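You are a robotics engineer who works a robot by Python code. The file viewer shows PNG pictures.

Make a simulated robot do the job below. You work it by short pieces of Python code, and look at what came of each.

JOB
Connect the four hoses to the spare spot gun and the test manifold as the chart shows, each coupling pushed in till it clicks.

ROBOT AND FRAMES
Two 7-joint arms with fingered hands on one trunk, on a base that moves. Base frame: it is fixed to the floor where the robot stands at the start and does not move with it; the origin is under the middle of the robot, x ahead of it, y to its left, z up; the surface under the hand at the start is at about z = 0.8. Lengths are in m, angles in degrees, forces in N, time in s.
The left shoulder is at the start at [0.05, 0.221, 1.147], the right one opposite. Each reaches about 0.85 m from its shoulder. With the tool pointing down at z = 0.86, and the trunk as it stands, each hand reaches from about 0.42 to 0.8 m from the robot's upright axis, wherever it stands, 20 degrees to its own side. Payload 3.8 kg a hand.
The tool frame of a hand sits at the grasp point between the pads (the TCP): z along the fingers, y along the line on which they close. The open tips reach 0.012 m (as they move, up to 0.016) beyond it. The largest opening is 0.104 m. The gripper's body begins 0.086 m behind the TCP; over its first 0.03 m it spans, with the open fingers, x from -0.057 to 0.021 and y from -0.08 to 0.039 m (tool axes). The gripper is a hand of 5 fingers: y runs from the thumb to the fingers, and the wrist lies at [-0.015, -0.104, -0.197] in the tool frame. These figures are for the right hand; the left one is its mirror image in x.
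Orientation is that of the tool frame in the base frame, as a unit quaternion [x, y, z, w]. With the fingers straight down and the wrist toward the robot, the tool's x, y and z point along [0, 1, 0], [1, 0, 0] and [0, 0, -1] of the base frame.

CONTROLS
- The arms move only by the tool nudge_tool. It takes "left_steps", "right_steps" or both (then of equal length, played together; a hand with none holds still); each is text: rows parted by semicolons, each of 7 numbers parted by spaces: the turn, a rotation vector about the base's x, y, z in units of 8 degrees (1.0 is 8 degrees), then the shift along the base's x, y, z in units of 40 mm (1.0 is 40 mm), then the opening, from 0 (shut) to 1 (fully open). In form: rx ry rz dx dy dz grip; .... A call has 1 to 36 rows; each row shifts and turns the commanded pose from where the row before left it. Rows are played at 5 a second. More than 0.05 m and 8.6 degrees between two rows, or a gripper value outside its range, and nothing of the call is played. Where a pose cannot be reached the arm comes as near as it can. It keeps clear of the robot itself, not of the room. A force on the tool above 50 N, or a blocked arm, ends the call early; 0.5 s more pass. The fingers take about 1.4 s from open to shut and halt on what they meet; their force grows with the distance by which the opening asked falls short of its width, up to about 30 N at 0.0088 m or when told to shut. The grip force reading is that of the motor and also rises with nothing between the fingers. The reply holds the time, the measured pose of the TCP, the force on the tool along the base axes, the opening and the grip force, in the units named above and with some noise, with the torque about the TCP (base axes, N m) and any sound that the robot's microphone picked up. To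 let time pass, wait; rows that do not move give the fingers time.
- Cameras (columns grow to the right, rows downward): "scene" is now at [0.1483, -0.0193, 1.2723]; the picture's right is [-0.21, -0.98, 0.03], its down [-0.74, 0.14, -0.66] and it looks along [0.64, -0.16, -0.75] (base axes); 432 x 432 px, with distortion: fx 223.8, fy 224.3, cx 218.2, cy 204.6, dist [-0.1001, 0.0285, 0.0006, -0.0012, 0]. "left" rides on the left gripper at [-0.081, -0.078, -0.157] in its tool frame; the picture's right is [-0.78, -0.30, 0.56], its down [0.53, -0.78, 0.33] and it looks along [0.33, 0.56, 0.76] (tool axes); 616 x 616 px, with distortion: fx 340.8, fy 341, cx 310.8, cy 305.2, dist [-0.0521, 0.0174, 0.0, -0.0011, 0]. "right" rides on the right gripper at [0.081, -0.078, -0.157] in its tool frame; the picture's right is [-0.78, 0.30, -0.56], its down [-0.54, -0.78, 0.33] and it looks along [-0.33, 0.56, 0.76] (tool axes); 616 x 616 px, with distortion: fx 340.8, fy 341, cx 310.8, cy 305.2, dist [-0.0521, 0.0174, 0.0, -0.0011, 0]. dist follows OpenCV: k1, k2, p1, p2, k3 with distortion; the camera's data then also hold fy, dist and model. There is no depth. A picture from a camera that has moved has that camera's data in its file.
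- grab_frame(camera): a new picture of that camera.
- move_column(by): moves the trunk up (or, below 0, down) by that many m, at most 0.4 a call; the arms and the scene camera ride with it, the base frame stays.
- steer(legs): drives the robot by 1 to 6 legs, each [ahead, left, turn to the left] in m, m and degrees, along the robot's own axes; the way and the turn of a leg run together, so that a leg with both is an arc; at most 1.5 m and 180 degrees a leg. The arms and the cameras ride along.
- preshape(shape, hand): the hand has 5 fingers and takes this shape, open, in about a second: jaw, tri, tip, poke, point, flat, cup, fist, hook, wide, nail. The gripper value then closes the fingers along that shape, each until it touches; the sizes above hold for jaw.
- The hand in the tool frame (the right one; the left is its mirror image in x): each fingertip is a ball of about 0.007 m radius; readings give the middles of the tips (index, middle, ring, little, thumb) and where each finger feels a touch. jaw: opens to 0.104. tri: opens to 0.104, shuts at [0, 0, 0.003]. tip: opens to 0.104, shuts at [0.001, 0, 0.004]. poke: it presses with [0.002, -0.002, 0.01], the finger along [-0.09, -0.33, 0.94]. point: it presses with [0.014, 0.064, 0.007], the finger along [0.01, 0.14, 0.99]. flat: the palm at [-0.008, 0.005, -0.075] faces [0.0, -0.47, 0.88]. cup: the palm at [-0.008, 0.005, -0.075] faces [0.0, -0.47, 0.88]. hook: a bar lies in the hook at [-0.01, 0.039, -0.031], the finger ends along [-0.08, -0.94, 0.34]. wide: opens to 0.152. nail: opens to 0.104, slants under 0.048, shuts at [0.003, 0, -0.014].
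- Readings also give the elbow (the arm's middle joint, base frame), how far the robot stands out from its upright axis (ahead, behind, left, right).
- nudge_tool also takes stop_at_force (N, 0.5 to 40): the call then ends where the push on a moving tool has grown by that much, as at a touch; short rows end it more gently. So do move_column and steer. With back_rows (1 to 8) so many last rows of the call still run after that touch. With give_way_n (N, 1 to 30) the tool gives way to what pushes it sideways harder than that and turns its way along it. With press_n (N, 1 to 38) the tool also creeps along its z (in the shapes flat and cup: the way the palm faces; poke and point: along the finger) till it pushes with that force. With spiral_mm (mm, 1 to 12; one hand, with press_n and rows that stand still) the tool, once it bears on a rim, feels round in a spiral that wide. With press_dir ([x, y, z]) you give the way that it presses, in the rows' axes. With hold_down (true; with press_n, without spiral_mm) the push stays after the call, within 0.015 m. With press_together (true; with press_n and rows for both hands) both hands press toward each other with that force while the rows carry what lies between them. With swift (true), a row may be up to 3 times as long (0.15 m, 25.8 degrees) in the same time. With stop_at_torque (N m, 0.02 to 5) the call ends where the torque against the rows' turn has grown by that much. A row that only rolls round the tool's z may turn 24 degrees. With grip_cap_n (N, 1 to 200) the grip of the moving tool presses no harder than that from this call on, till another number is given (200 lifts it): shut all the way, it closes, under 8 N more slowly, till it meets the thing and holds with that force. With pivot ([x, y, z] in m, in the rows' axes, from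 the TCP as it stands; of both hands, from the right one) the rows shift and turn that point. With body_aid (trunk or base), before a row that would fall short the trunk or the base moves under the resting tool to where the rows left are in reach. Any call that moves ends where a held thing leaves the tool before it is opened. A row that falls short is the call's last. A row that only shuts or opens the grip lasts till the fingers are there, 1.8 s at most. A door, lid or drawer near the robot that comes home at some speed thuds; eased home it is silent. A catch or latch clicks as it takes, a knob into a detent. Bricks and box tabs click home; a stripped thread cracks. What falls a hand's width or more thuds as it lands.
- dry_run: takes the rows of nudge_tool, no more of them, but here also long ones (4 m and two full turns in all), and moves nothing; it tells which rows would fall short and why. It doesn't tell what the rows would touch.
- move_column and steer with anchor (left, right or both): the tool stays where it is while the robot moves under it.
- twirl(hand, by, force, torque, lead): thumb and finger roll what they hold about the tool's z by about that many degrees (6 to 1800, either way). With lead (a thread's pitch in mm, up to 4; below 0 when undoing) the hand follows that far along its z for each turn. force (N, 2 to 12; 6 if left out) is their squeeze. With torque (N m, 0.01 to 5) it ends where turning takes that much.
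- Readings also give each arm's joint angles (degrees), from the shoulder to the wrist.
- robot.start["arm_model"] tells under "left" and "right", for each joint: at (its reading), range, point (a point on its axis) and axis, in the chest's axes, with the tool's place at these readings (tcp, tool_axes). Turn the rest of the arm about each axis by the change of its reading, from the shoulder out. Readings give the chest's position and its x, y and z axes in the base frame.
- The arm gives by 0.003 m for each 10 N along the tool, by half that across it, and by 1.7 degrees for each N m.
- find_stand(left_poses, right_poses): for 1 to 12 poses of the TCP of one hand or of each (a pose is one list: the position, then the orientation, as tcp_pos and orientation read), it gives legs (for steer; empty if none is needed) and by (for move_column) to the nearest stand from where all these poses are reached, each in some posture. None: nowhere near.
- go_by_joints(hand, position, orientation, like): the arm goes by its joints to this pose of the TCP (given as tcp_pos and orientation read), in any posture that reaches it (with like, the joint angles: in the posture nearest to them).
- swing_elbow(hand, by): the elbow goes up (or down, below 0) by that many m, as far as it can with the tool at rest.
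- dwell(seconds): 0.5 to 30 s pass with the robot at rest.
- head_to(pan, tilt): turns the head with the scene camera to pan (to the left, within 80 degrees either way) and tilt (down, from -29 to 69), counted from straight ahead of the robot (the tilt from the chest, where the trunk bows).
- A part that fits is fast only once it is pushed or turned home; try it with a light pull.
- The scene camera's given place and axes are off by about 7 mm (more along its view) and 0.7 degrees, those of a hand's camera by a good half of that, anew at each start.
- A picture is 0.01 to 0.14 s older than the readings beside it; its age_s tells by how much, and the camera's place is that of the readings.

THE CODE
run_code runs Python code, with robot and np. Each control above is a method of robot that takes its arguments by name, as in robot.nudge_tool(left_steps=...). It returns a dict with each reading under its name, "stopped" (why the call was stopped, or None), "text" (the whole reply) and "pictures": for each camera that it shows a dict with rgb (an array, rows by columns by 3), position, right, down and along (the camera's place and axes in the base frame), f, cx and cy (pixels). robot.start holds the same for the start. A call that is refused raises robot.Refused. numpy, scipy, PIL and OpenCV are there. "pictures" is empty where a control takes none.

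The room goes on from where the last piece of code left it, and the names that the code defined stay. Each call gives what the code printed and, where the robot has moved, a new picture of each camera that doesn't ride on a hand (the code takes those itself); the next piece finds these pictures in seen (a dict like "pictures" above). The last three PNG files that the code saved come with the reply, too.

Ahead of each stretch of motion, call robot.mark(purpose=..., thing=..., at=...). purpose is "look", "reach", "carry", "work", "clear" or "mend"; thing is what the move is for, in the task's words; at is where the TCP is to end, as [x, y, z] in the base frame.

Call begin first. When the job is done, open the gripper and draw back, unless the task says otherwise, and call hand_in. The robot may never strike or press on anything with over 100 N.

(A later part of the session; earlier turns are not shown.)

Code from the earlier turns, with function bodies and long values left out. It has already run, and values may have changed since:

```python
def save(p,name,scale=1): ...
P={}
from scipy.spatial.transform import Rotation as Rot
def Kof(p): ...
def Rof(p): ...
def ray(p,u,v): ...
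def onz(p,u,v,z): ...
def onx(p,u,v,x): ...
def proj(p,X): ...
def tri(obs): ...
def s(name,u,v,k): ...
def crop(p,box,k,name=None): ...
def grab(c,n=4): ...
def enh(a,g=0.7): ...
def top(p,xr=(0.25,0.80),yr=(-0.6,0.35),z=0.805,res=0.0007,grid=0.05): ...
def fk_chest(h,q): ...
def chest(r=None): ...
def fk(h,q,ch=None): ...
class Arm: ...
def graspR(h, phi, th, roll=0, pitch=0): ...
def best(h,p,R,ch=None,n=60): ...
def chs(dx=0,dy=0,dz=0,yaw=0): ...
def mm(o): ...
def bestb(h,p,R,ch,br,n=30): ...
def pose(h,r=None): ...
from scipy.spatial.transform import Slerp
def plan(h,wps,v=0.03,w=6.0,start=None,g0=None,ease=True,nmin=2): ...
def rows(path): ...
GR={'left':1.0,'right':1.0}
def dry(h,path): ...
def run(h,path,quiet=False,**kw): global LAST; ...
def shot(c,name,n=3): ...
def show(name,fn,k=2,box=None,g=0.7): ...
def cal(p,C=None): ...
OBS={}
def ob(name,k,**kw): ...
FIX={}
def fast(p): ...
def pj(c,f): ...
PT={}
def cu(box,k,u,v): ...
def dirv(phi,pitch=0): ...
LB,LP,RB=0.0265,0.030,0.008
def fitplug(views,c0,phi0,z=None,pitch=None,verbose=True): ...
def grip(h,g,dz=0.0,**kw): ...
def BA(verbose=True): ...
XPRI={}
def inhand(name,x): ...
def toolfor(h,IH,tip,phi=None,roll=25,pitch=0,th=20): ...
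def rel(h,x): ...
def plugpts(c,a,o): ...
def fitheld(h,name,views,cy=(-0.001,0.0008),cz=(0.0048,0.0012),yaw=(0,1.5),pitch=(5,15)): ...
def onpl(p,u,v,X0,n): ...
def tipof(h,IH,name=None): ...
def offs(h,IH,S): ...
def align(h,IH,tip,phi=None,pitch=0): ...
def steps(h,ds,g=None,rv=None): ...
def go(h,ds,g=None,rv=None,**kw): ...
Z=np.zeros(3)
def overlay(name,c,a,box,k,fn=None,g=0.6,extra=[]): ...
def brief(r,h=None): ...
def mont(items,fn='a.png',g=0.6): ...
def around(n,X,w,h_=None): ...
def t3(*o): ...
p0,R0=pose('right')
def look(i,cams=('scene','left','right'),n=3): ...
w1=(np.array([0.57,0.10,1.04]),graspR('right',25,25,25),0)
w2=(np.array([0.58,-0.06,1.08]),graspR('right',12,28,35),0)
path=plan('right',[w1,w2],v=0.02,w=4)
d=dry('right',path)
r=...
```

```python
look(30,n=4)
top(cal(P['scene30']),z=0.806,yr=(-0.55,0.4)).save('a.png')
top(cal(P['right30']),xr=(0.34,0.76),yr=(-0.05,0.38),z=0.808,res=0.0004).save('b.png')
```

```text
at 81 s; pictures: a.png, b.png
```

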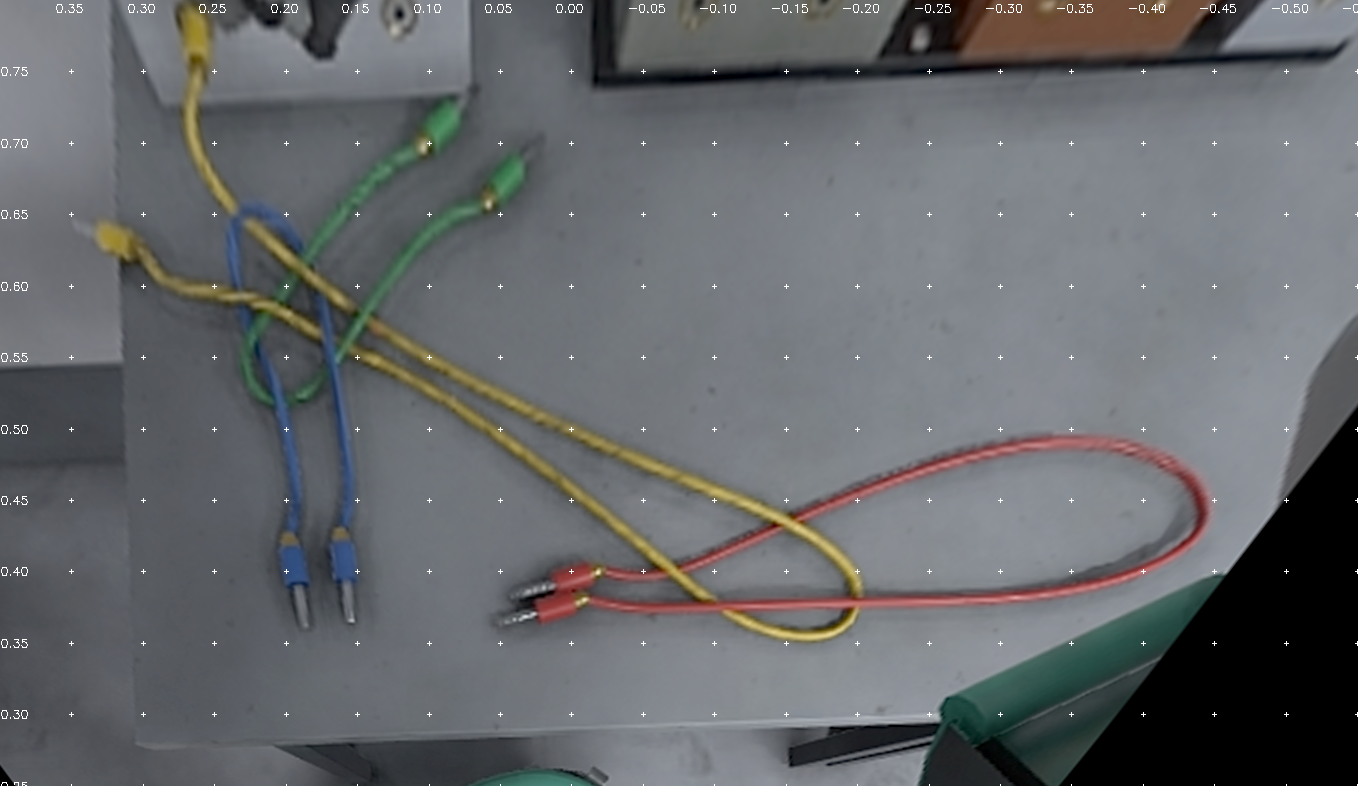

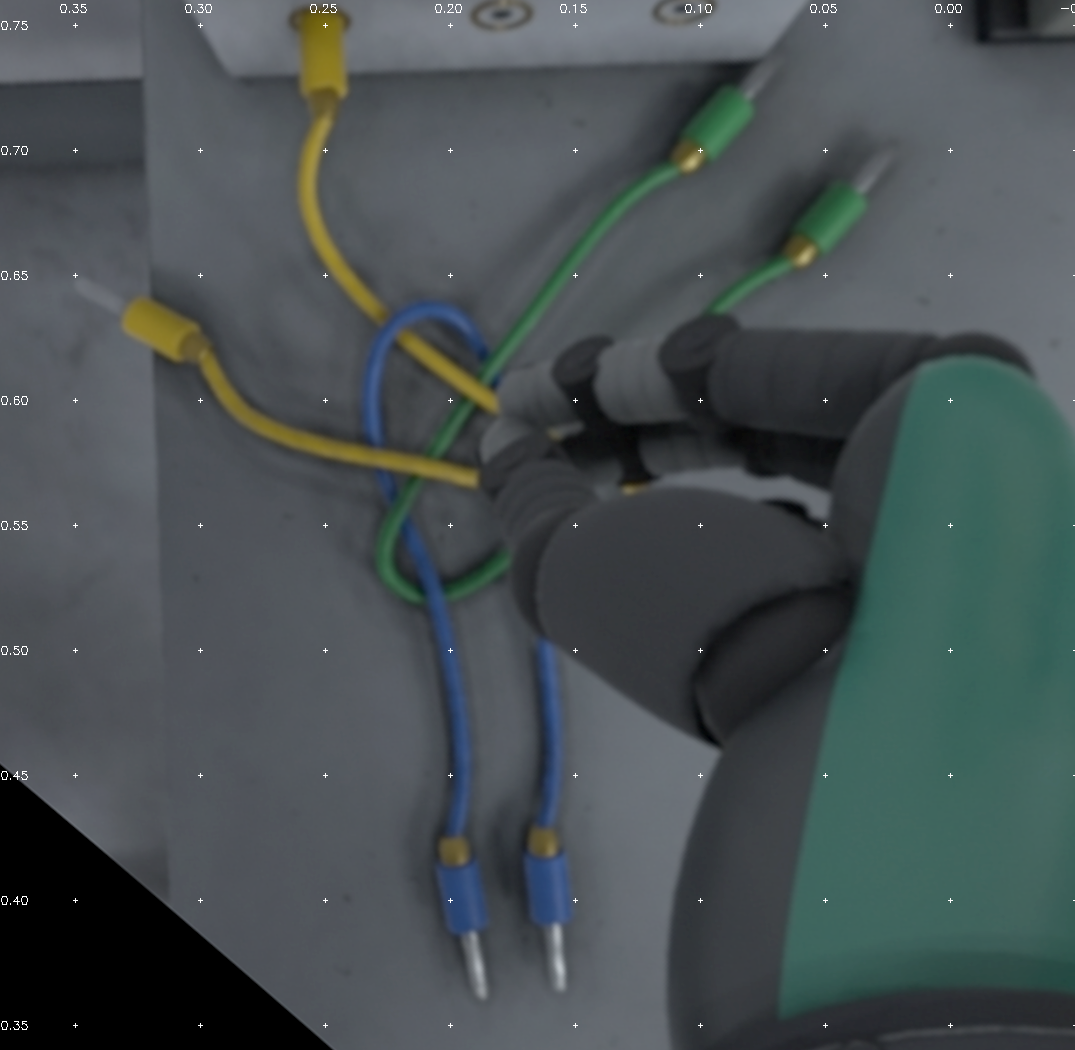

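```python
def plan2(pl,pr):
    """resample two paths to the same number of rows"""
    n=max(len(pl),len(pr))
    def rs(p):
        if len(p)==n: return p
        t=np.linspace(0,len(p)-1,n);k=np.arange(len(p))
        return list(zip(np.array([np.interp(t,k,[q[0][i] for q in p]) for i in range(3)]).T,Slerp(k,Rot.from_matrix([q[1] for q in p]))(t).as_matrix(),np.interp(t,k,[q[2] for q in p])))
    return rs(pl),rs(pr)
def dry2(pl,pr):
    r=robot.dry_run(left_steps=rows(pl),right_steps=rows(pr));print('dry',len(pl)-1,r['text'].split('fingertips')[0][:700]);return 'every row' in r['text']
def run2(pl,pr,**kw):
    r=robot.nudge_tool(left_steps=rows(pl),right_steps=rows(pr),**kw);GR['left']=float(pl[-1][2]);GR['right']=float(pr[-1][2]);brief(r)
    for h,p in (('left',pl),('right',pr)): print('  err',h,((pose(h)[0]-p[-1][0])*1e3).round(1))
    return r
def tcp_for(X,R): return np.array(X)-R@np.array([0,0,0.0035])
RL=graspR('left',-170,20,-2);XL=np.array([0.4225,0.199,0.810])
RR=graspR('right',-18,32,-2);XR=np.array([0.6950,0.106,0.810])
GR['left']=1;GR['right']=1
pl=plan('left',[(tcp_for(XL,RL)+[0,0.03,0.12],graspR('left',-150,15,0),0.3),(tcp_for(XL,RL)+[0,0,0.04],RL,0.2)],v=0.025)
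pr=plan('right',[(tcp_for(XR,RR)+[-0.03,0,0.09],graspR('right',-12,32,3),0.3),(tcp_for(XR,RR)+[-0.004,0,0.04],RR,0.2)],v=0.025)
pl,pr=plan2(pl,pr);dry2(pl,pr)
for h,X,R in (('left',XL,RL),('right',XR,RR)):
    print(h,bestb(h,tcp_for(X,R),R,chest(),-1 if h=='left' else 1),'cam',tcp_for(X,R)+R@[0.085*(1 if h=='right' else -1),-0.085,-0.166],'wrist',tcp_for(X,R)+R@[0,-0.104,-0.197])
for X,ph in [([0.65,-0.05,0.86],-35),([0.64,-0.2,0.88],-45),([0.62,-0.4,0.88],-55)]:
    print(X,bestb('right',X,graspR('right',ph,32,15),chest(),1))
for X,ph in [([0.42,0.25,0.86],-200),([0.45,0.32,0.86],-230)]:
    print(X,bestb('left',X,graspR('left',ph,25,5),chest(),-1))
```

```text
dry 22 every row is in reach
left 
left (43, [76, 27, -85, 84, 114, -72, -52]) cam [0.385  0.2853 0.9953] wrist [0.4708 0.3197 0.9947]
right (13, [94, 3, -124, 46, -99, 102, 6]) cam [0.7064 0.1985 0.9957] wrist [0.6279 0.2433 0.9763]
[0.65, -0.05, 0.86] (9, [98, 49, -106, 98, -109, 106, 34])
[0.64, -0.2, 0.88] (6, [92, 74, -96, 107, -115, 109, 28])
[0.62, -0.4, 0.88] (31, [9, 109, -30, 103, -104, 84, 17])
[0.42, 0.25, 0.86] (23, [96, 15, -105, 70, 129, -92, -75])
[0.45, 0.32, 0.86] (9, [100, 5, -115, 54, 125, -106, -110])
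at 81 s; pictures: scene
```

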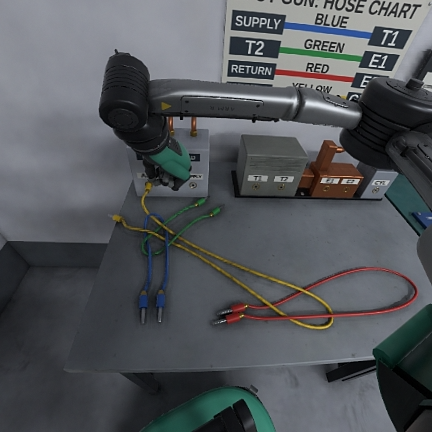

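```python
RR=graspR('right',-15,35,-2)
robot.mark(purpose="reach",thing="green and blue hose couplings, to untangle the green hose",at=tcp_for(XR,RR).tolist())
for h in ('right','left'): LAST=robot.preshape(shape='tip',hand=h)
pl=plan('left',[(tcp_for(XL,RL)+[0,0.03,0.12],graspR('left',-150,15,0),0.3),(tcp_for(XL,RL)+[0,0,0.03],RL,0.2)],v=0.025)
pr=plan('right',[(tcp_for(XR,RR)+[-0.03,0,0.08],graspR('right',-10,35,3),0.3),(tcp_for(XR,RR)+[-0.003,0,0.03],RR,0.2)],v=0.025)
pl,pr=plan2(pl,pr)
if dry2(pl,pr):
    run2(pl,pr);look(31)
    mont([('left31',(240,290,420,470),4),('right31',(200,290,380,470),4)])
```

```text
dry 22 every row is in reach
left 
t 88.6 stopped: None base [0.0565, 0.0444, 24.9]
left [0.4236, 0.1989, 0.844] [0.981, 0.083, -0.172, 0.031] F [-0.7, -0.1, -0.1] M [0.02, 0.01, 0.01] open 0.0224 gf 0.1 q [61.9, 23.7, -61.1, 86.7, 97.7, -87.2, -44.4]
right [0.6899, 0.108, 0.8431] [0.946, -0.119, 0.295, 0.058] F [0.0, -0.5, -0.4] M [0.01, -0.05, 0.01] open 0.0229 gf 0.1 q [96.8, 8.5, -118.2, 57.0, -106.7, 106.0, 9.6]
  > left joints allow a turn about the tool's z of: [30.0, -170.0]
  > right joints allow a turn about the tool's z of: [170.0, -40.0]
  err left [-0.1 -0.4  0.7]
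  err right [-0.2  1.4  0.2]
at 89 s; pictures: scene, a.png
```

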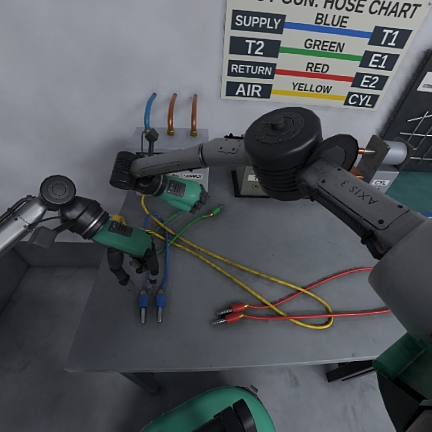

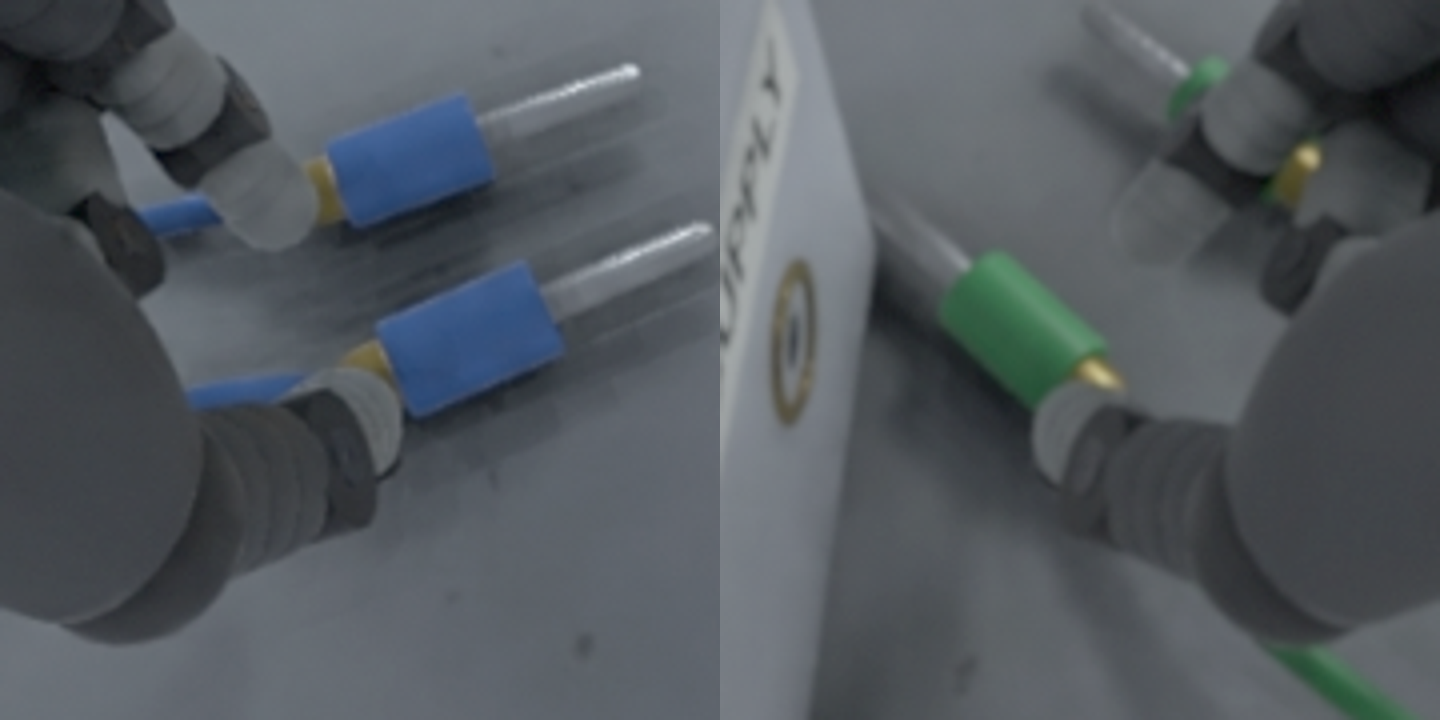

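```python
BL=(240,290);BR=(200,290)
OBS[('left31','b1b')]=(*cu(BL,4,470,340),0.7);OBS[('left31','b2b')]=(*cu(BL,4,412,160),0.7)
XPRI['b1b']=(np.array([0.4012,0.1948,0.8083]),[0.0012,0.0012,0.0008]);XPRI['b2b']=(np.array([0.4052,0.1604,0.8083]),[0.0012,0.0012,0.0008])
PT['b1b']=XPRI['b1b'][0].copy();PT['b2b']=XPRI['b2b'][0].copy()
ft=np.array(LAST['left_fingertips']);print(ft[[0,4]])
FIX['li']=('left31',cu(BL,4,262,196),ft[0]+[0,-0.0008,0.0022],2.5);FIX['lt']=('left31',cu(BL,4,350,420),ft[4]+[0,0.001,0.001],2.5)
OBS[('right31','SUPPLY')]=(*cu(BR,4,74,342),0.7)
SD=BA();print(PT['SUPPLY'])
xb=fitplug([('left31',BL,4,dict(tip=(711,227),f1=(526,262),f2=(565,354),r1=(374,324),r2=(415,420)))],PT['b1b'],-170,z=(0.8083,0.0005),pitch=(0,1))
xg=fitplug([('right31',BR,4,dict(f1=(280,252),f2=(221,318),r1=(386,342),tip=(146,195)))],[0.711,0.092,0.808],-42,z=(0.8083,0.0005),pitch=(0,1))
for h,x_ in (('left',xb),('right',xg)):
    X=x_[:3]-dirv(x_[3])*(LB/2+0.008);tp,tR=pose(h);ft=np.array(LAST[h+'_fingertips']);m=tp+tR@(ft[0]+ft[4])/2;print(h,X,'mid',m,(X-m)*1e3)
```

```text
[[-0.001   0.0181  0.0039]
 [ 0.0003 -0.0181  0.0029]]
scene [-2.   2.4 11.5] [-0.03  0.4   0.21] sd [1.9 2.2 1. ]
left [1.8 2.8 1.7] [0.16 0.04 0.32] sd [1.  1.  1.2]
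right [-0.3 -2.1 -7.3] [-0.02  0.61 -0.26] sd [0.5 0.7 0.9]
rms px 0.96 worst [(('fix', 6), [3.2, 3.8]), (('fix', 7), [-4.1, 1.6]), (('fix', 5), [2.3, 1.7])]
[0.7376 0.1163 0.8478]
plug [0.4021 0.1949 0.8079] phi -167.9 pitch -0.8 sd [0.2 0.3 0.5] [0.6 0.9] rms 1.05
plug [0.7098 0.0942 0.8079] phi -40.9 pitch -2.8 sd [0.3 0.4 0.5] [0.6 0.8] rms 1.54
left [0.4229 0.1994 0.8079] mid [0.4221 0.1985 0.8409] [  0.7137   0.8168 -32.9961]
right [0.6937 0.1081 0.8079] mid [0.6927 0.1086 0.8403] [  1.0511  -0.5212 -32.3993]
at 89 s; pictures: none, as the robot has not moved
```

```python
def mid(h):
    tp,tR=pose(h);ft=np.array(LAST[h+'_fingertips']);return tp+tR@(ft[0]+ft[4])/2
dL=np.array([0.4229,0.1994,0.8115])-mid('left');dR=np.array([0.6922,0.1095,0.8115])-mid('right')
w=[0.15,0.3,0.3,0.17,0.08]
robot.mark(purpose="reach",thing="green and blue hose couplings, to untangle the green hose",at=(pose('right')[0]+dR).tolist())
r=robot.nudge_tool(left_steps=steps('left',[dL*k for k in w]),right_steps=steps('right',[dR*k for k in w]));LAST=r;print(mid('left'),mid('right'),r['left_contact_force'],r['right_contact_force'])
st='0 0 0 0 0 0 0.16; 0 0 0 0 0 0 0.16; 0 0 0 0 0 0 0'
r=robot.nudge_tool(left_steps=st,right_steps=st,press_n=3,press_dir=[0,0,-1],grip_cap_n=14);GR['left']=GR['right']=0;brief(r);print(mid('left'),mid('right'),r['left_fingertips'],r['right_fingertips'])
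look(32,('left','right'),2)
mont([('left32',(240,290,420,470),4),('right32',(200,290,380,470),4)])
```

```text
[0.422  0.1999 0.8116] [0.6926 0.1086 0.8125] [-1.0, 0.3, -0.5] [0.4, 0.1, -0.6]
t 93.5 stopped: None base [0.0565, 0.0444, 24.9]
left [0.4228, 0.2, 0.8124] [0.981, 0.085, -0.171, 0.032] F [0.6, 0.8, 2.6] M [0.01, 0.01, 0.01] open 0.0125 gf 13.8 q [59.5, 23.0, -62.2, 83.9, 95.8, -85.4, -47.9]
right [0.6883, 0.1064, 0.8126] [0.946, -0.121, 0.297, 0.057] F [-0.7, 0.9, 3.4] M [0.0, -0.02, 0.0] open 0.0073 gf 5.0 q [93.1, 6.6, -119.1, 52.8, -107.7, 103.4, 9.7]
  > left_mean force: [1.36, 0.24, 3.39]
  > left_touch: [[-0.0011, 0.0065, 0.0036], -, -, -, [-0.0021, -0.0046, 0.0037]]
  > right_mean force: [-0.11, 0.76, 2.02]
  > right_touch: [[0.0008, 0.013, 0.0065], -, -, -, [-0.0053, -0.0063, 0.011]]
  > left joints allow a turn about the tool's z of: [30.0, -170.0]
  > right joints allow a turn about the tool's z of: [170.0, -40.0]
[0.4211 0.1996 0.8107] [0.6879 0.0999 0.8103] [[-0.0007, 0.0103, 0.0032], [0.0095, -0.0024, -0.059], [0.0251, -0.0033, -0.0664], [0.0375, -0.0063, -0.0701], [-0.0014, -0.0103, 0.0012]] [[-0.0007, 0.0178, 0.0034], [-0.0077, -0.0031, -0.0516], [-0.0255, -0.0054, -0.0592], [-0.037, -0.0072, -0.0651], [0.0, -0.0052, 0.0022]]
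at 94 s; pictures: scene, a.png
```

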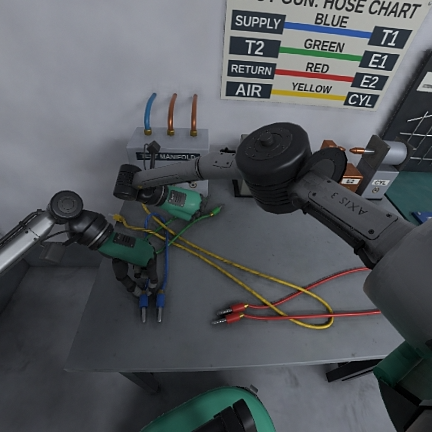

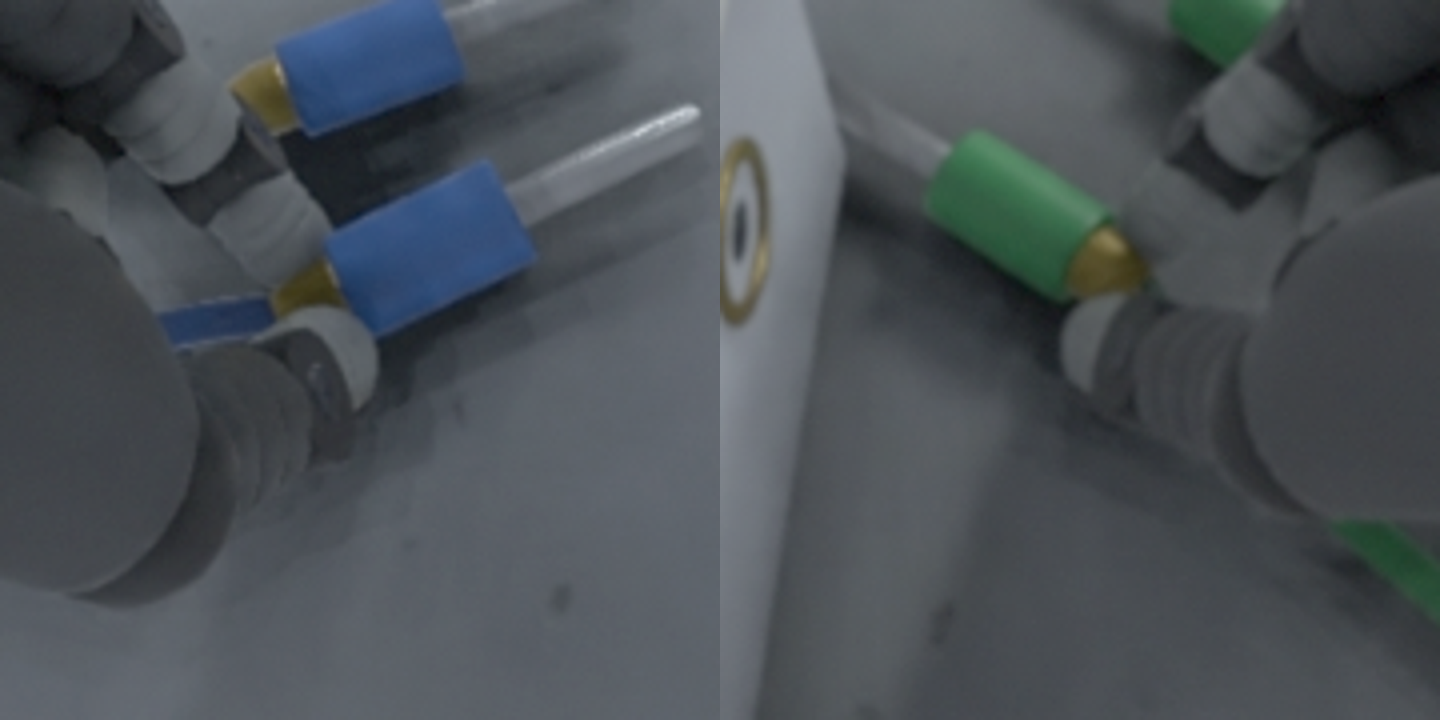

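```python
r=go('right',[[0,0,0.0008],Z,Z],0,grip_cap_n=14);print(mid('right'),r['right_fingertips'])
shot('right','right33',2);mont([('right33',(200,290,380,470),4)])
```

```text
t 95.2 stopped: None base [0.0565, 0.0444, 24.9]
right [0.6883, 0.1065, 0.8127] [0.946, -0.121, 0.297, 0.057] F [-0.1, -0.5, 0.9] M [0.0, 0.01, -0.05] open 0.0074 gf 4.9 q [93.2, 6.6, -119.1, 52.9, -107.7, 103.5, 9.7]
  > left_mean force: [0.79, 0.44, 3.38]
  > left_touch: [[-0.0003, 0.0062, 0.0036], -, -, -, [-0.0017, -0.005, 0.0048]]
  > right_mean force: [0.04, 0.18, 1.55]
  > right_touch: [[0.0016, 0.013, 0.0068], -, -, -, [-0.0049, -0.0044, 0.0097]]
  > right joints allow a turn about the tool's z of: [170.0, -40.0]
[0.6879 0.1    0.8104] [[-0.0007, 0.0178, 0.0034], [-0.0076, -0.003, -0.054], [-0.0246, -0.0051, -0.062], [-0.0371, -0.007, -0.067], [0.0, -0.0052, 0.0022]]
at 95 s; pictures: scene, a.png
```

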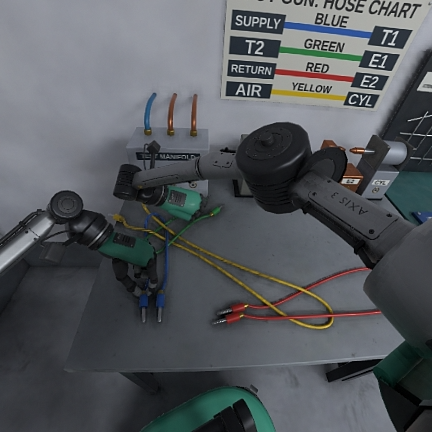

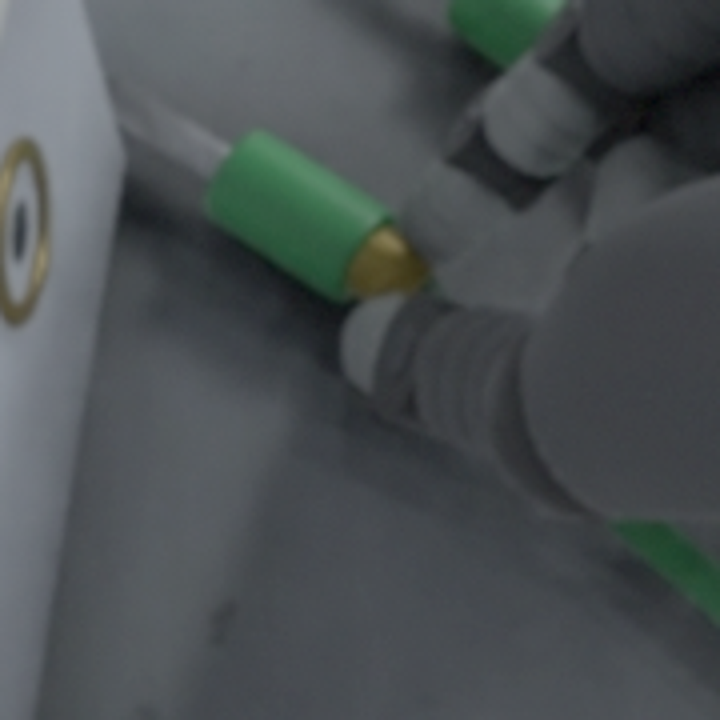

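```python
x_=fitplug([('right33',BR,4,dict(f1=(261,130),f2=(206,206),r1=(394,217),r2=(338,299)))],xg[:3],-45,z=(0.8083,0.0005),pitch=(0,1))
X=x_[:3]-dirv(x_[3])*(LB/2+0.0095);tp,tR=pose('right');d=X-(tp+tR@[0,0,0.003]);d[2]=0.0003;print(X,d)
robot.mark(purpose="mend",thing="green hose coupling",at=(tp+d).tolist())
r=robot.nudge_tool(right_steps=steps('right',[d/2]*2,0.2)+'; '+steps('right',[Z],0),grip_cap_n=14);brief(r,'right');print(mid('right'),r['right_fingertips'])
shot('right','right34',2);mont([('right34',(200,290,380,470),4)])
```

```text
plug [0.7111 0.0911 0.8081] phi -49.8 pitch 0.2 sd [0.2 0.4 0.5] [0.8 0.9] rms 9.65
[0.6964 0.1085 0.8081] [0.0065 0.0025 0.0003]
t 98.2 stopped: None base [0.0565, 0.0444, 24.9]
right [0.6945, 0.1087, 0.8139] [0.946, -0.121, 0.297, 0.057] F [-0.2, 0.7, 2.6] M [0.0, -0.01, -0.09] open 0.0 gf 5.0 q [92.6, 5.3, -119.2, 49.8, -107.9, 102.9, 8.0]
  > left_touch: [[-0.0008, 0.0057, 0.0039], -, -, -, [-0.0011, -0.0052, 0.0042]]
  > right_touch: [[0.001, 0.015, 0.0066], -, -, -, [-0.0055, -0.0062, 0.0106]]
  > right joints allow a turn about the tool's z of: [170.0, -40.0]
[0.6953 0.1017 0.8101] [[-0.0005, 0.0173, 0.0053], [-0.0094, -0.0041, -0.0501], [-0.0256, -0.0074, -0.0571], [-0.0358, -0.0083, -0.0651], [0.0002, -0.0046, 0.0043]]
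at 98 s; pictures: scene, a.png
```

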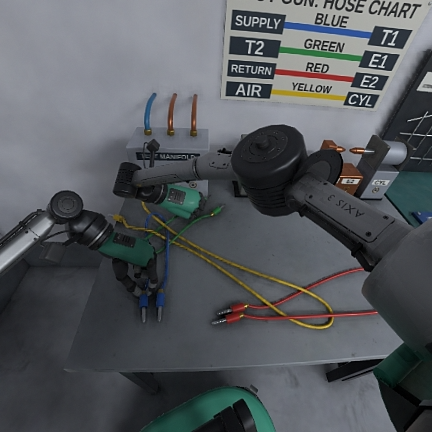

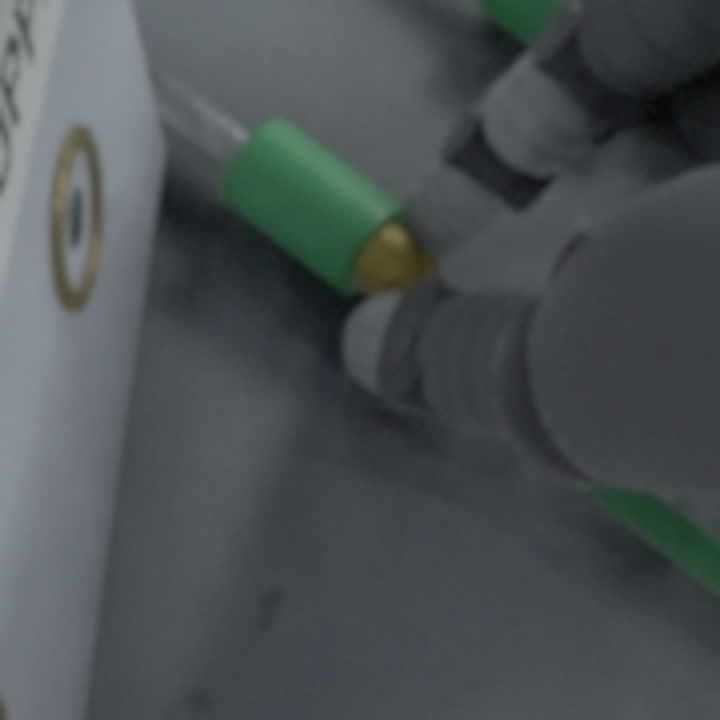

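```python
robot.mark(purpose="mend",thing="green hose coupling",at=[0.655,0.12,0.845])
grip('right',0.25,dz=0.002)
pL,RL_=pose('left');pR,RR_=pose('right')
pl=plan('left',[(pL+[-0.004,0,0.015],RL_,0),(pL+[-0.06,0.0,0.035],graspR('left',-172,25,0),0)],v=0.009)
pr=plan('right',[(pR+[-0.003,0,0.025],RR_,0.25),(pR+[-0.04,0.012,0.032],graspR('right',-25,32,0),0.25)],v=0.009)
pl,pr=plan2(pl,pr)
if dry2(pl,pr):
    run2(pl,pr,grip_cap_n=14);print(LAST['left_fingertips']);look(35,n=1)
    mont([('left35',(200,250,420,470),3),('right35',(150,250,400,470),3)]);top(cal(P['scene35']),z=0.806,yr=(-0.3,0.4)).save('b.png')
```

```text
t 98.9 stopped: None base [0.0565, 0.0444, 24.9]
right [0.6961, 0.1106, 0.816] [0.946, -0.12, 0.296, 0.057] F [-0.7, 0.4, -0.1] M [-0.03, 0.01, 0.0] open 0.021 gf 0.1 q [92.9, 5.5, -119.1, 50.1, -107.8, 103.1, 8.0]
  > left_touch: [[-0.0009, 0.006, 0.0044], -, -, -, [-0.0023, -0.005, 0.0041]]
  > right_touch: [[0.0031, 0.0176, 0.0089], -, -, -, -]
  > right joints allow a turn about the tool's z of: [170.0, -50.0]
[[-0.0005, 0.0191, 0.0041], [-0.009, -0.0041, -0.0481], [-0.0248, -0.0065, -0.0568], [-0.0354, -0.0078, -0.062], [-0.0002, -0.0192, 0.0021]]
dry 10 every row is in reach
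left 
t 101.9 stopped: None base [0.0566, 0.0444, 24.9]
left [0.3623, 0.1993, 0.8447] [0.974, 0.068, -0.215, 0.014] F [3.2, 0.2, 0.5] M [0.01, -0.03, 0.02] open 0.0124 gf 14.0 q [58.0, 29.4, -61.1, 97.6, 98.9, -90.0, -38.4]
right [0.6565, 0.1216, 0.8477] [0.938, -0.207, 0.27, 0.06] F [0.4, -0.8, -0.1] M [-0.03, -0.04, -0.02] open 0.0273 gf 0.1 q [95.5, 6.0, -113.4, 53.6, -100.7, 111.3, 16.6]
  > left_touch: [[-0.0011, 0.006, 0.0036], -, -, -, [-0.0013, -0.0054, 0.0046]]
  > left joints allow a turn about the tool's z of: [50.0, -230.0]
  > right joints allow a turn about the tool's z of: [160.0, -200.0]
  err left [-0.6 -0.6 -2.6]
  err right [ 0.4 -1.  -0.3]
[[-0.0007, 0.0103, 0.0032], [0.0095, -0.0024, -0.059], [0.0251, -0.0033, -0.0664], [0.0375, -0.0063, -0.0701], [0.0004, -0.0098, 0.0008]]
at 103 s; pictures: scene, a.png, b.png
```

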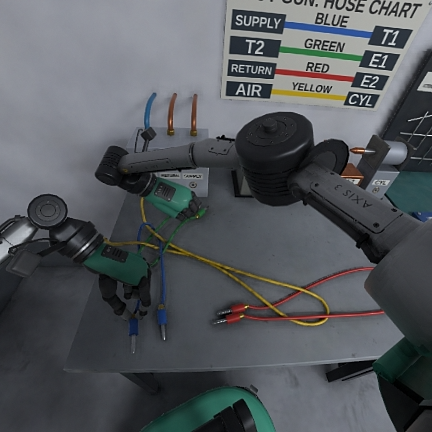

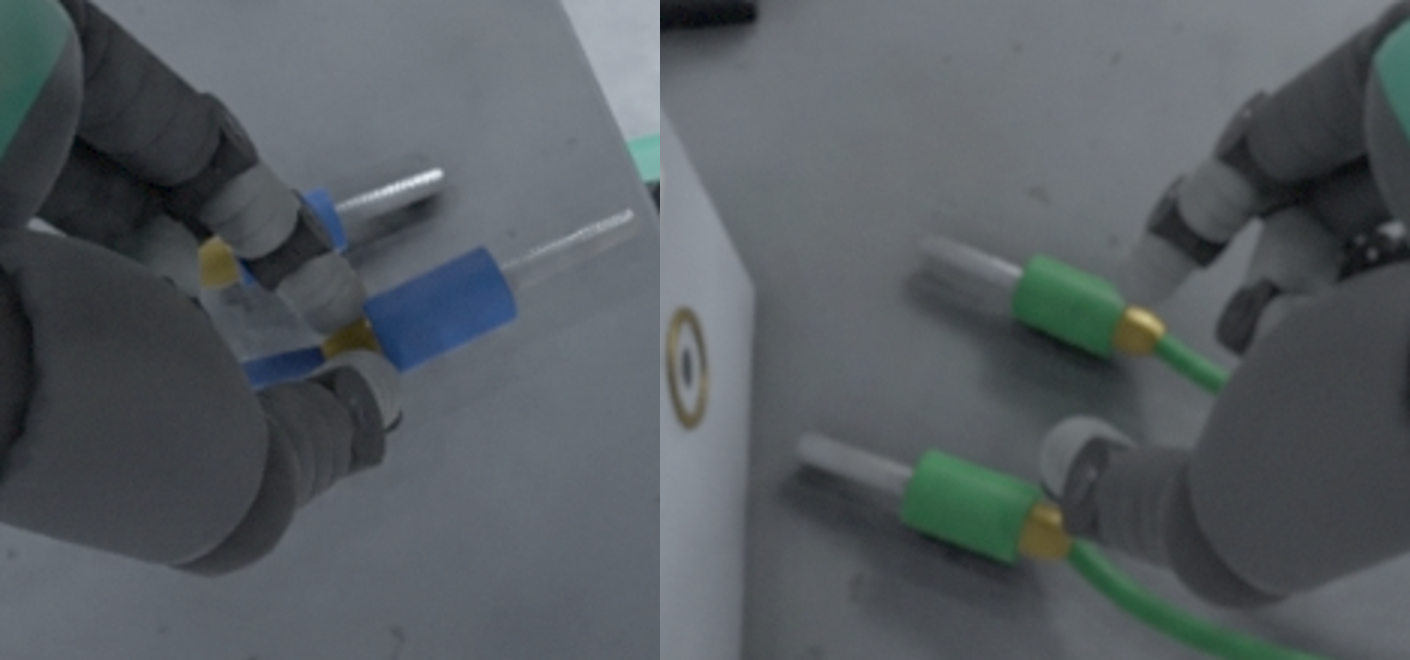

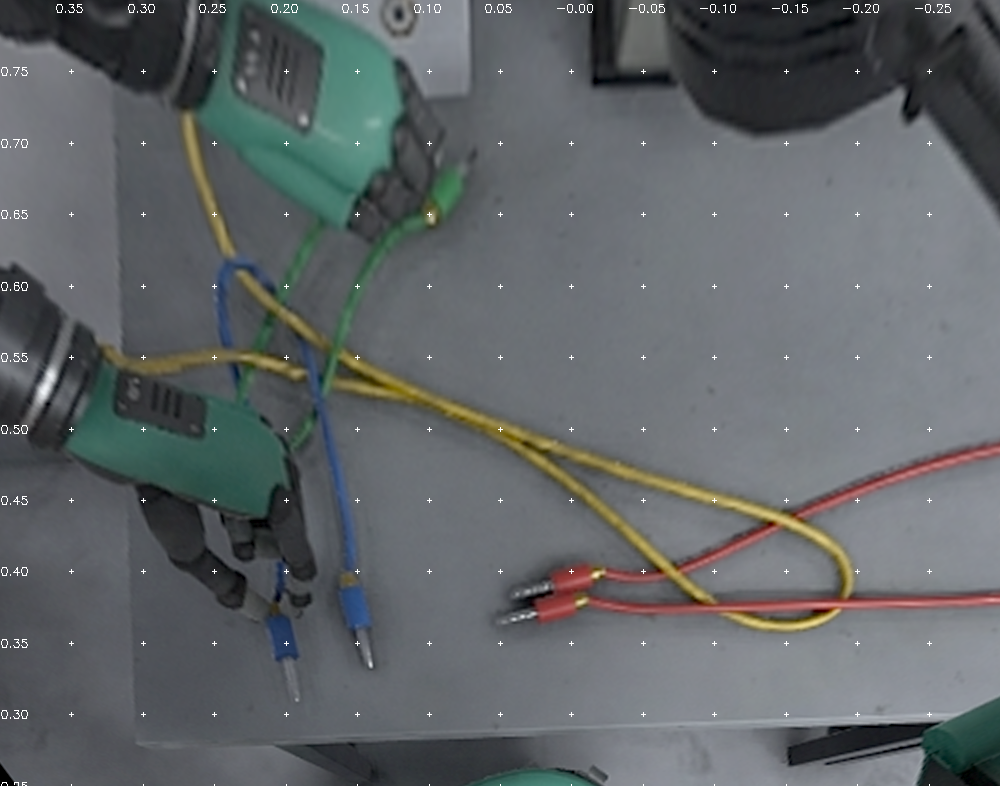

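```python
B=(150,250)
xg=fitplug([('right35',B,3,dict(f1=(270,450),f2=(241,521),r1=(384,492),r2=(355,563),tip=(137,446)))],[0.68,0.135,0.808],-22,z=(0.8083,0.0005),pitch=(0,2))
X=xg[:3]-dirv(xg[3])*(LB/2+0.0085);print(X)
overlay('right35',xg[:3],dirv(xg[3],xg[4]),(170,350,330,470),5,'a.png')
RR=graspR('right',xg[3]+3,28,-2);print('cam',tcp_for(X,RR)+RR@[0.085,-0.085,-0.166])
pr=plan('right',[(tcp_for(X+[0,0,0.024],RR),RR,0.2),(tcp_for(X+[0,0,0.004],RR),RR,0.2)],v=0.008,w=3);dry('right',pr);
```

```text
plug [0.6872 0.1348 0.8081] phi -26.8 pitch -4.8 sd [0.2 0.2 0.5] [0.5 1.1] rms 1.24
[0.6678 0.1446 0.8081]
cam [0.7005 0.2302 0.9945]
dry 8 rows: every row is in reach
right fingertips at the last pose, as now bent (base frame): [[0.659, 0.126, 0.812], [0.64, 0.162, 0.852], [0.625, 0.172, 0.851], [0.614, 0.179, 0.852], [0.676, 0.164, 0.811]]
at 103 s; pictures: scene, a.png
```

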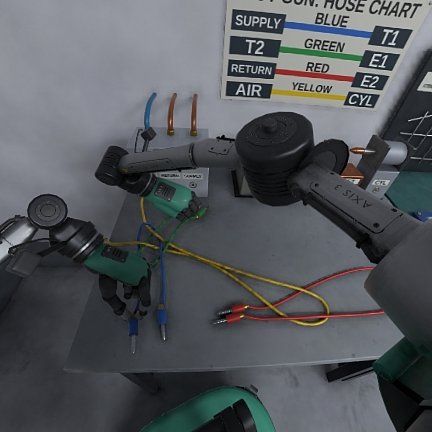

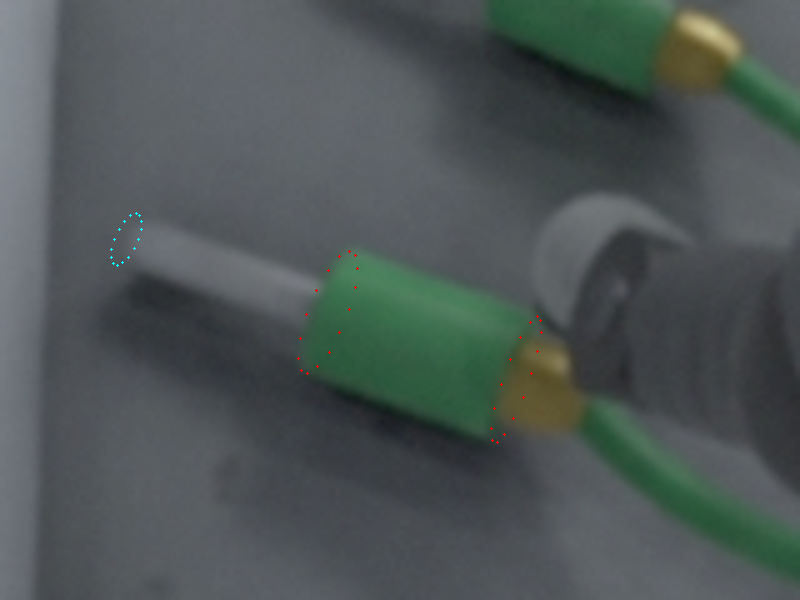

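```python
robot.mark(purpose="reach",thing="green hose coupling",at=pr[-1][0].tolist())
r=run('right',pr,quiet=True);print(mid('right'),r['right_contact_force'])
d=X+[0,0,0.003]-mid('right');print(d)
r=robot.nudge_tool(right_steps=steps('right',[d],0.2)+'; '+steps('right',[Z],0),grip_cap_n=14);GR['right']=0;brief(r,'right');print(mid('right'),r['right_fingertips'])
shot('right','right36',1);mont([('right36',(200,290,380,470),4)])
```

```text
[0.6696 0.1465 0.8125] [-0.1, 0.8, 0.2]
[-0.0018 -0.0019 -0.0015]
t 106.8 stopped: None base [0.0565, 0.0444, 24.9]
right [0.6655, 0.1445, 0.8155] [0.95, -0.197, 0.232, 0.069] F [0.6, -0.6, 0.7] M [-0.01, -0.01, 0.0] open 0.0026 gf 6.8 q [86.7, -5.8, -107.2, 28.1, -109.7, 110.1, 1.4]
  > left_touch: [[-0.0007, 0.0059, 0.0044], -, -, -, [-0.0015, -0.0044, 0.0041]]
  > right_touch: [[0.0021, 0.0077, 0.0058], -, -, -, [0.0005, -0.0032, 0.0047]]
  > right joints allow a turn about the tool's z of: [40.0, -190.0]
[0.6675 0.1423 0.8122] [[0.0012, 0.0115, 0.0057], [-0.0095, -0.0036, -0.0488], [-0.0252, -0.0074, -0.0568], [-0.0376, -0.0083, -0.0628], [0.0005, -0.0093, 0.0028]]
at 107 s; pictures: scene, a.png
```

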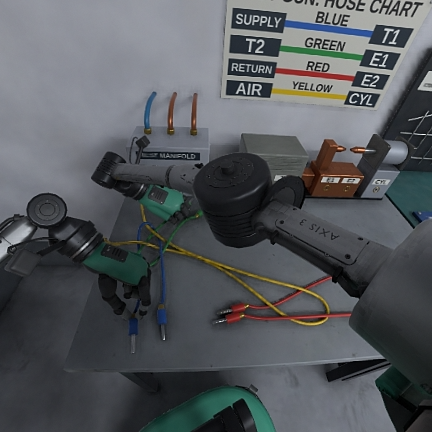

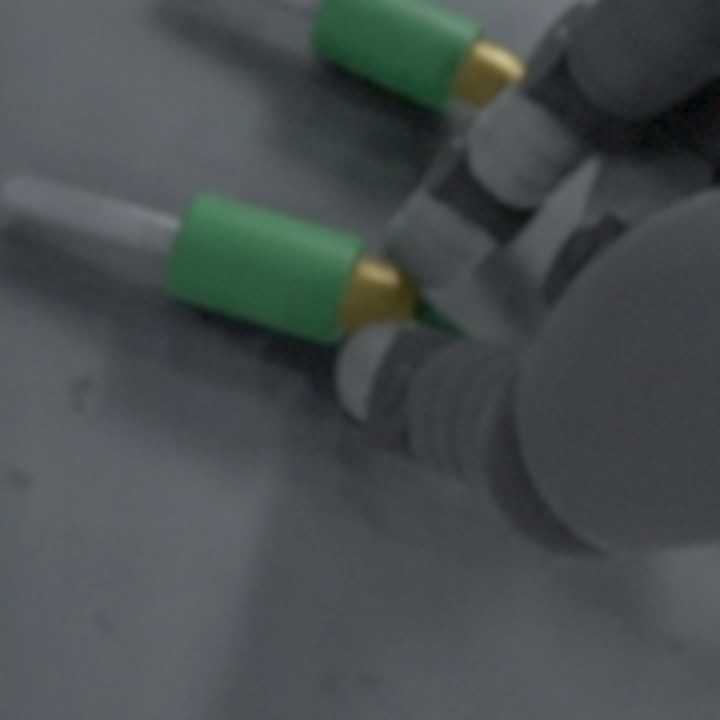

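```python
pR,RR_=pose('right')
pr=plan('right',[(pR+[0.0,-0.012,0.018],RR_,0),(np.array([0.668,0.07,0.845]),graspR('right',-30,33,6),0),(np.array([0.665,0.0,0.845]),graspR('right',-35,35,10),0)],v=0.008,ease=False)
d=dry('right',pr)
robot.mark(purpose="work",thing="green hose, pulled out of the weave",at=pr[-1][0].tolist())
if 'every row' in d['text']:
    r=run('right',pr,grip_cap_n=18,stop_at_force=8,quiet=True);brief(r);look(37,n=1)
    mont([('scene37',(90,150,290,370),4),('right37',(200,290,380,470),3)]);show('right37','b.png',1.3)
```

```text
dry 20 rows: every row is in reach
right fingertips at the last pose, as now bent (base frame): [[0.66, -0.012, 0.837], [0.634, 0.017, 0.879], [0.621, 0.03, 0.876], [0.61, 0.039, 0.874], [0.67, 0.006, 0.842]]
t 113.5 stopped: None base [0.0565, 0.0444, 24.9]
left [0.3656, 0.1993, 0.8458] [0.974, 0.068, -0.214, 0.016] F [5.6, -1.9, -0.3] M [-0.04, -0.03, 0.0] open 0.0103 gf 13.5 q [57.9, 29.2, -61.1, 97.4, 98.9, -89.9, -38.6]
right [0.6628, 0.0003, 0.8435] [0.899, -0.309, 0.311, 0.008] F [-2.4, 6.4, 0.3] M [0.04, -0.02, -0.08] open 0.0013 gf 18.4 q [99.2, 33.1, -113.1, 83.2, -103.2, 105.5, 34.6]
  > left_touch: [[0.0002, 0.0066, 0.0038], -, -, -, [0.0001, -0.0038, 0.0031]]
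  > right_touch: [[0.0004, 0.0045, 0.0052], -, -, -, [-0.002, -0.0033, 0.005]]
  > right joints allow a turn about the tool's z of: [150.0, -120.0]
at 114 s; pictures: scene, a.png, b.png
```

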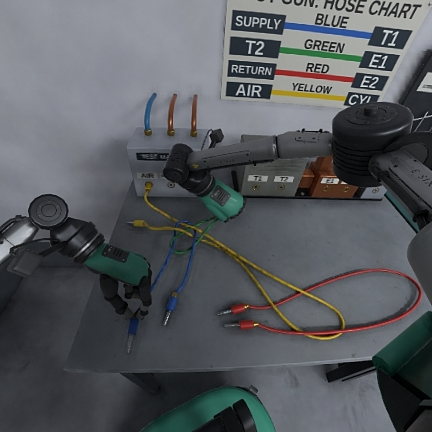

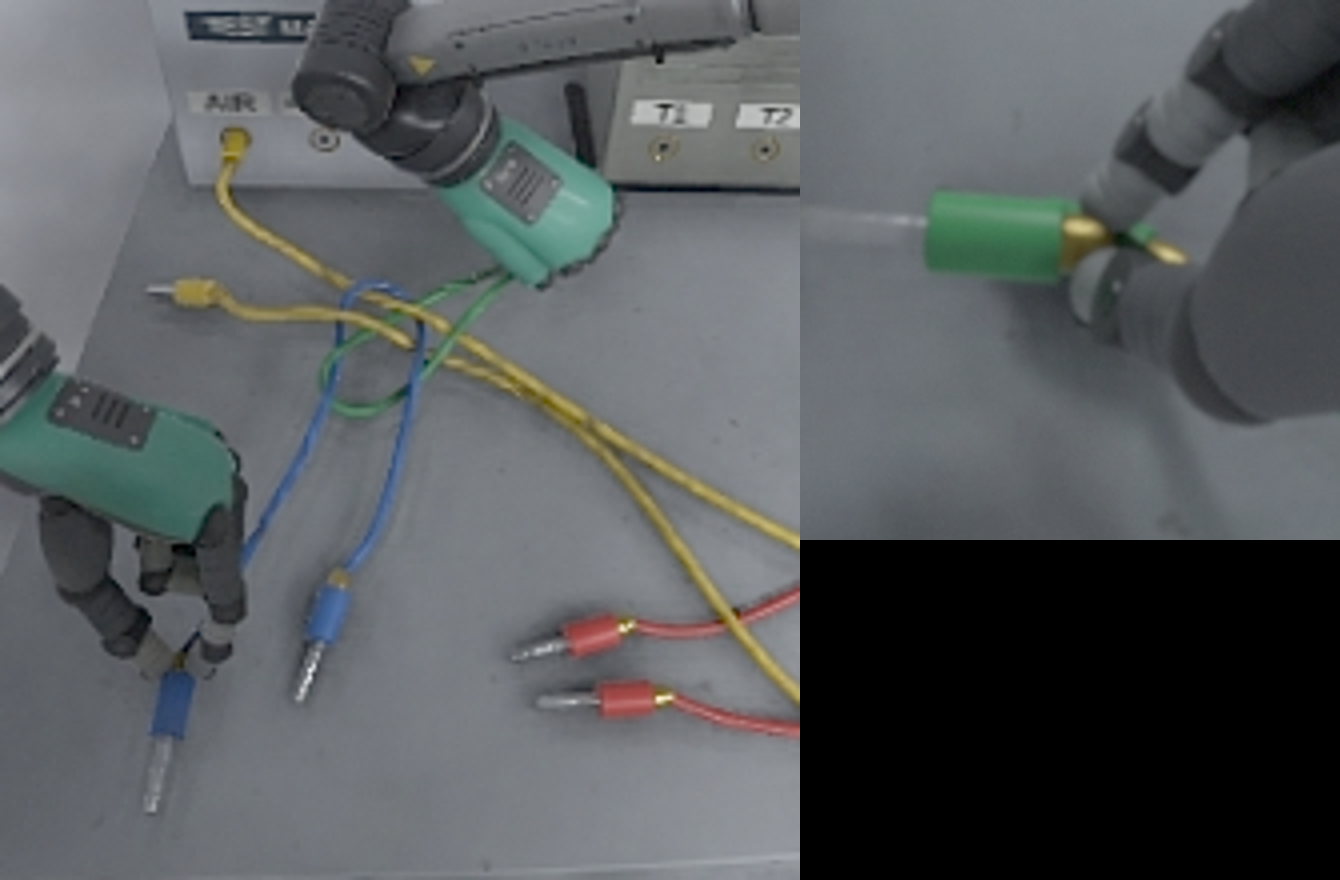

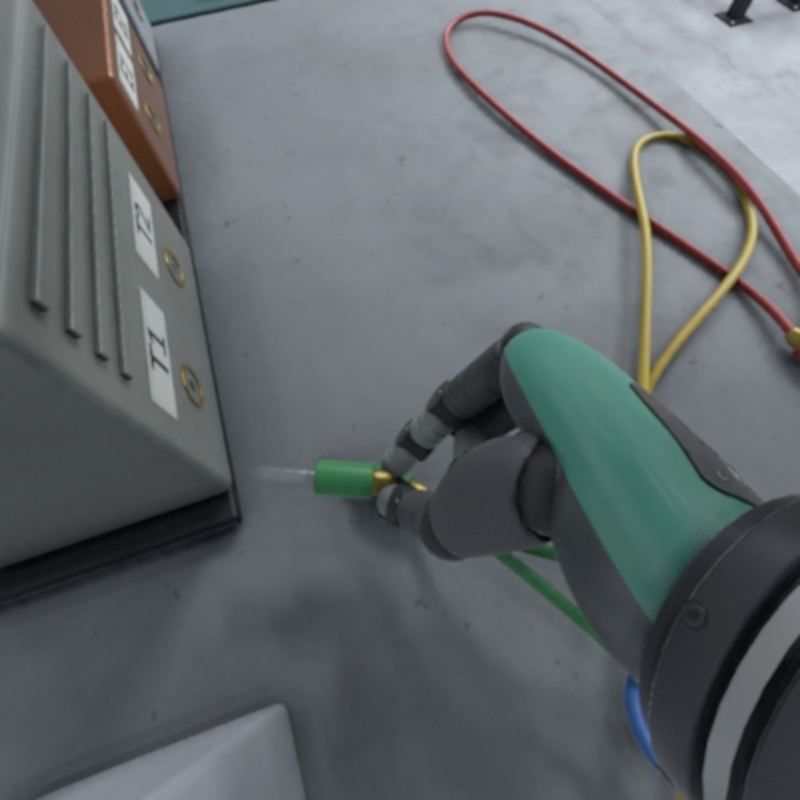

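```python
pR,RR_=pose('right');pL,RL_=pose('left')
Rr=graspR('right',-20,25,0)
pr=plan('right',[(np.array([0.655,0.045,0.845]),graspR('right',-25,30,4),0),(np.array([0.652,0.075,0.822]),Rr,0)],v=0.012)
pl=plan('left',[(pL+[0.012,-0.004,-0.01],RL_,0),(np.array([0.385,0.192,0.8165]),graspR('left',-180,20,0),0)],v=0.008)
pl,pr=plan2(pl,pr)
robot.mark(purpose="mend",thing="green and blue hose couplings, laid down again",at=pr[-1][0].tolist())
if dry2(pl,pr):
    run2(pl,pr)
    look(38,('left','right'),1)
    mont([('left38',(200,250,420,470),3),('right38',(150,250,400,470),3)])
```

```text
dry 9 every row is in reach
left 
t 116.5 stopped: stopped in row 9 (left hand): the held thing left the tool; the commanded pose is now the measured one base [0.0565, 0.0444, 24.9]
left [0.3815, 0.1926, 0.8213] [0.983, 0.012, -0.182, 0.002] F [0.0, 1.2, -0.4] M [0.02, 0.04, -0.03] open 0.0 gf 0.1 q [58.8, 24.8, -63.2, 91.8, 95.9, -90.6, -47.4]
right [0.652, 0.0661, 0.8301] [0.957, -0.181, 0.226, 0.035] F [1.0, -0.5, 0.0] M [0.01, -0.01, -0.03] open 0.0001 gf 8.1 q [97.9, 20.4, -114.3, 71.6, -100.2, 106.8, 16.1]
  > right_touch: [[0.001, 0.005, 0.0063], -, -, -, [-0.0005, -0.0038, 0.005]]
  > left joints allow a turn about the tool's z of: [50.0, -230.0]
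  > right joints allow a turn about the tool's z of: [160.0, -190.0]
  > stopped in row 9 (left hand): the held thing left the tool; the commanded pose is now the measured one
  EXTRA {'stopped in row 9 (left hand)': 'the held thing left the tool; the commanded pose is now the measured one'}
  err left [-3.5  0.6  4.8]
  err right [ 0.  -8.9  8.1]
at 117 s; pictures: scene, a.png
```

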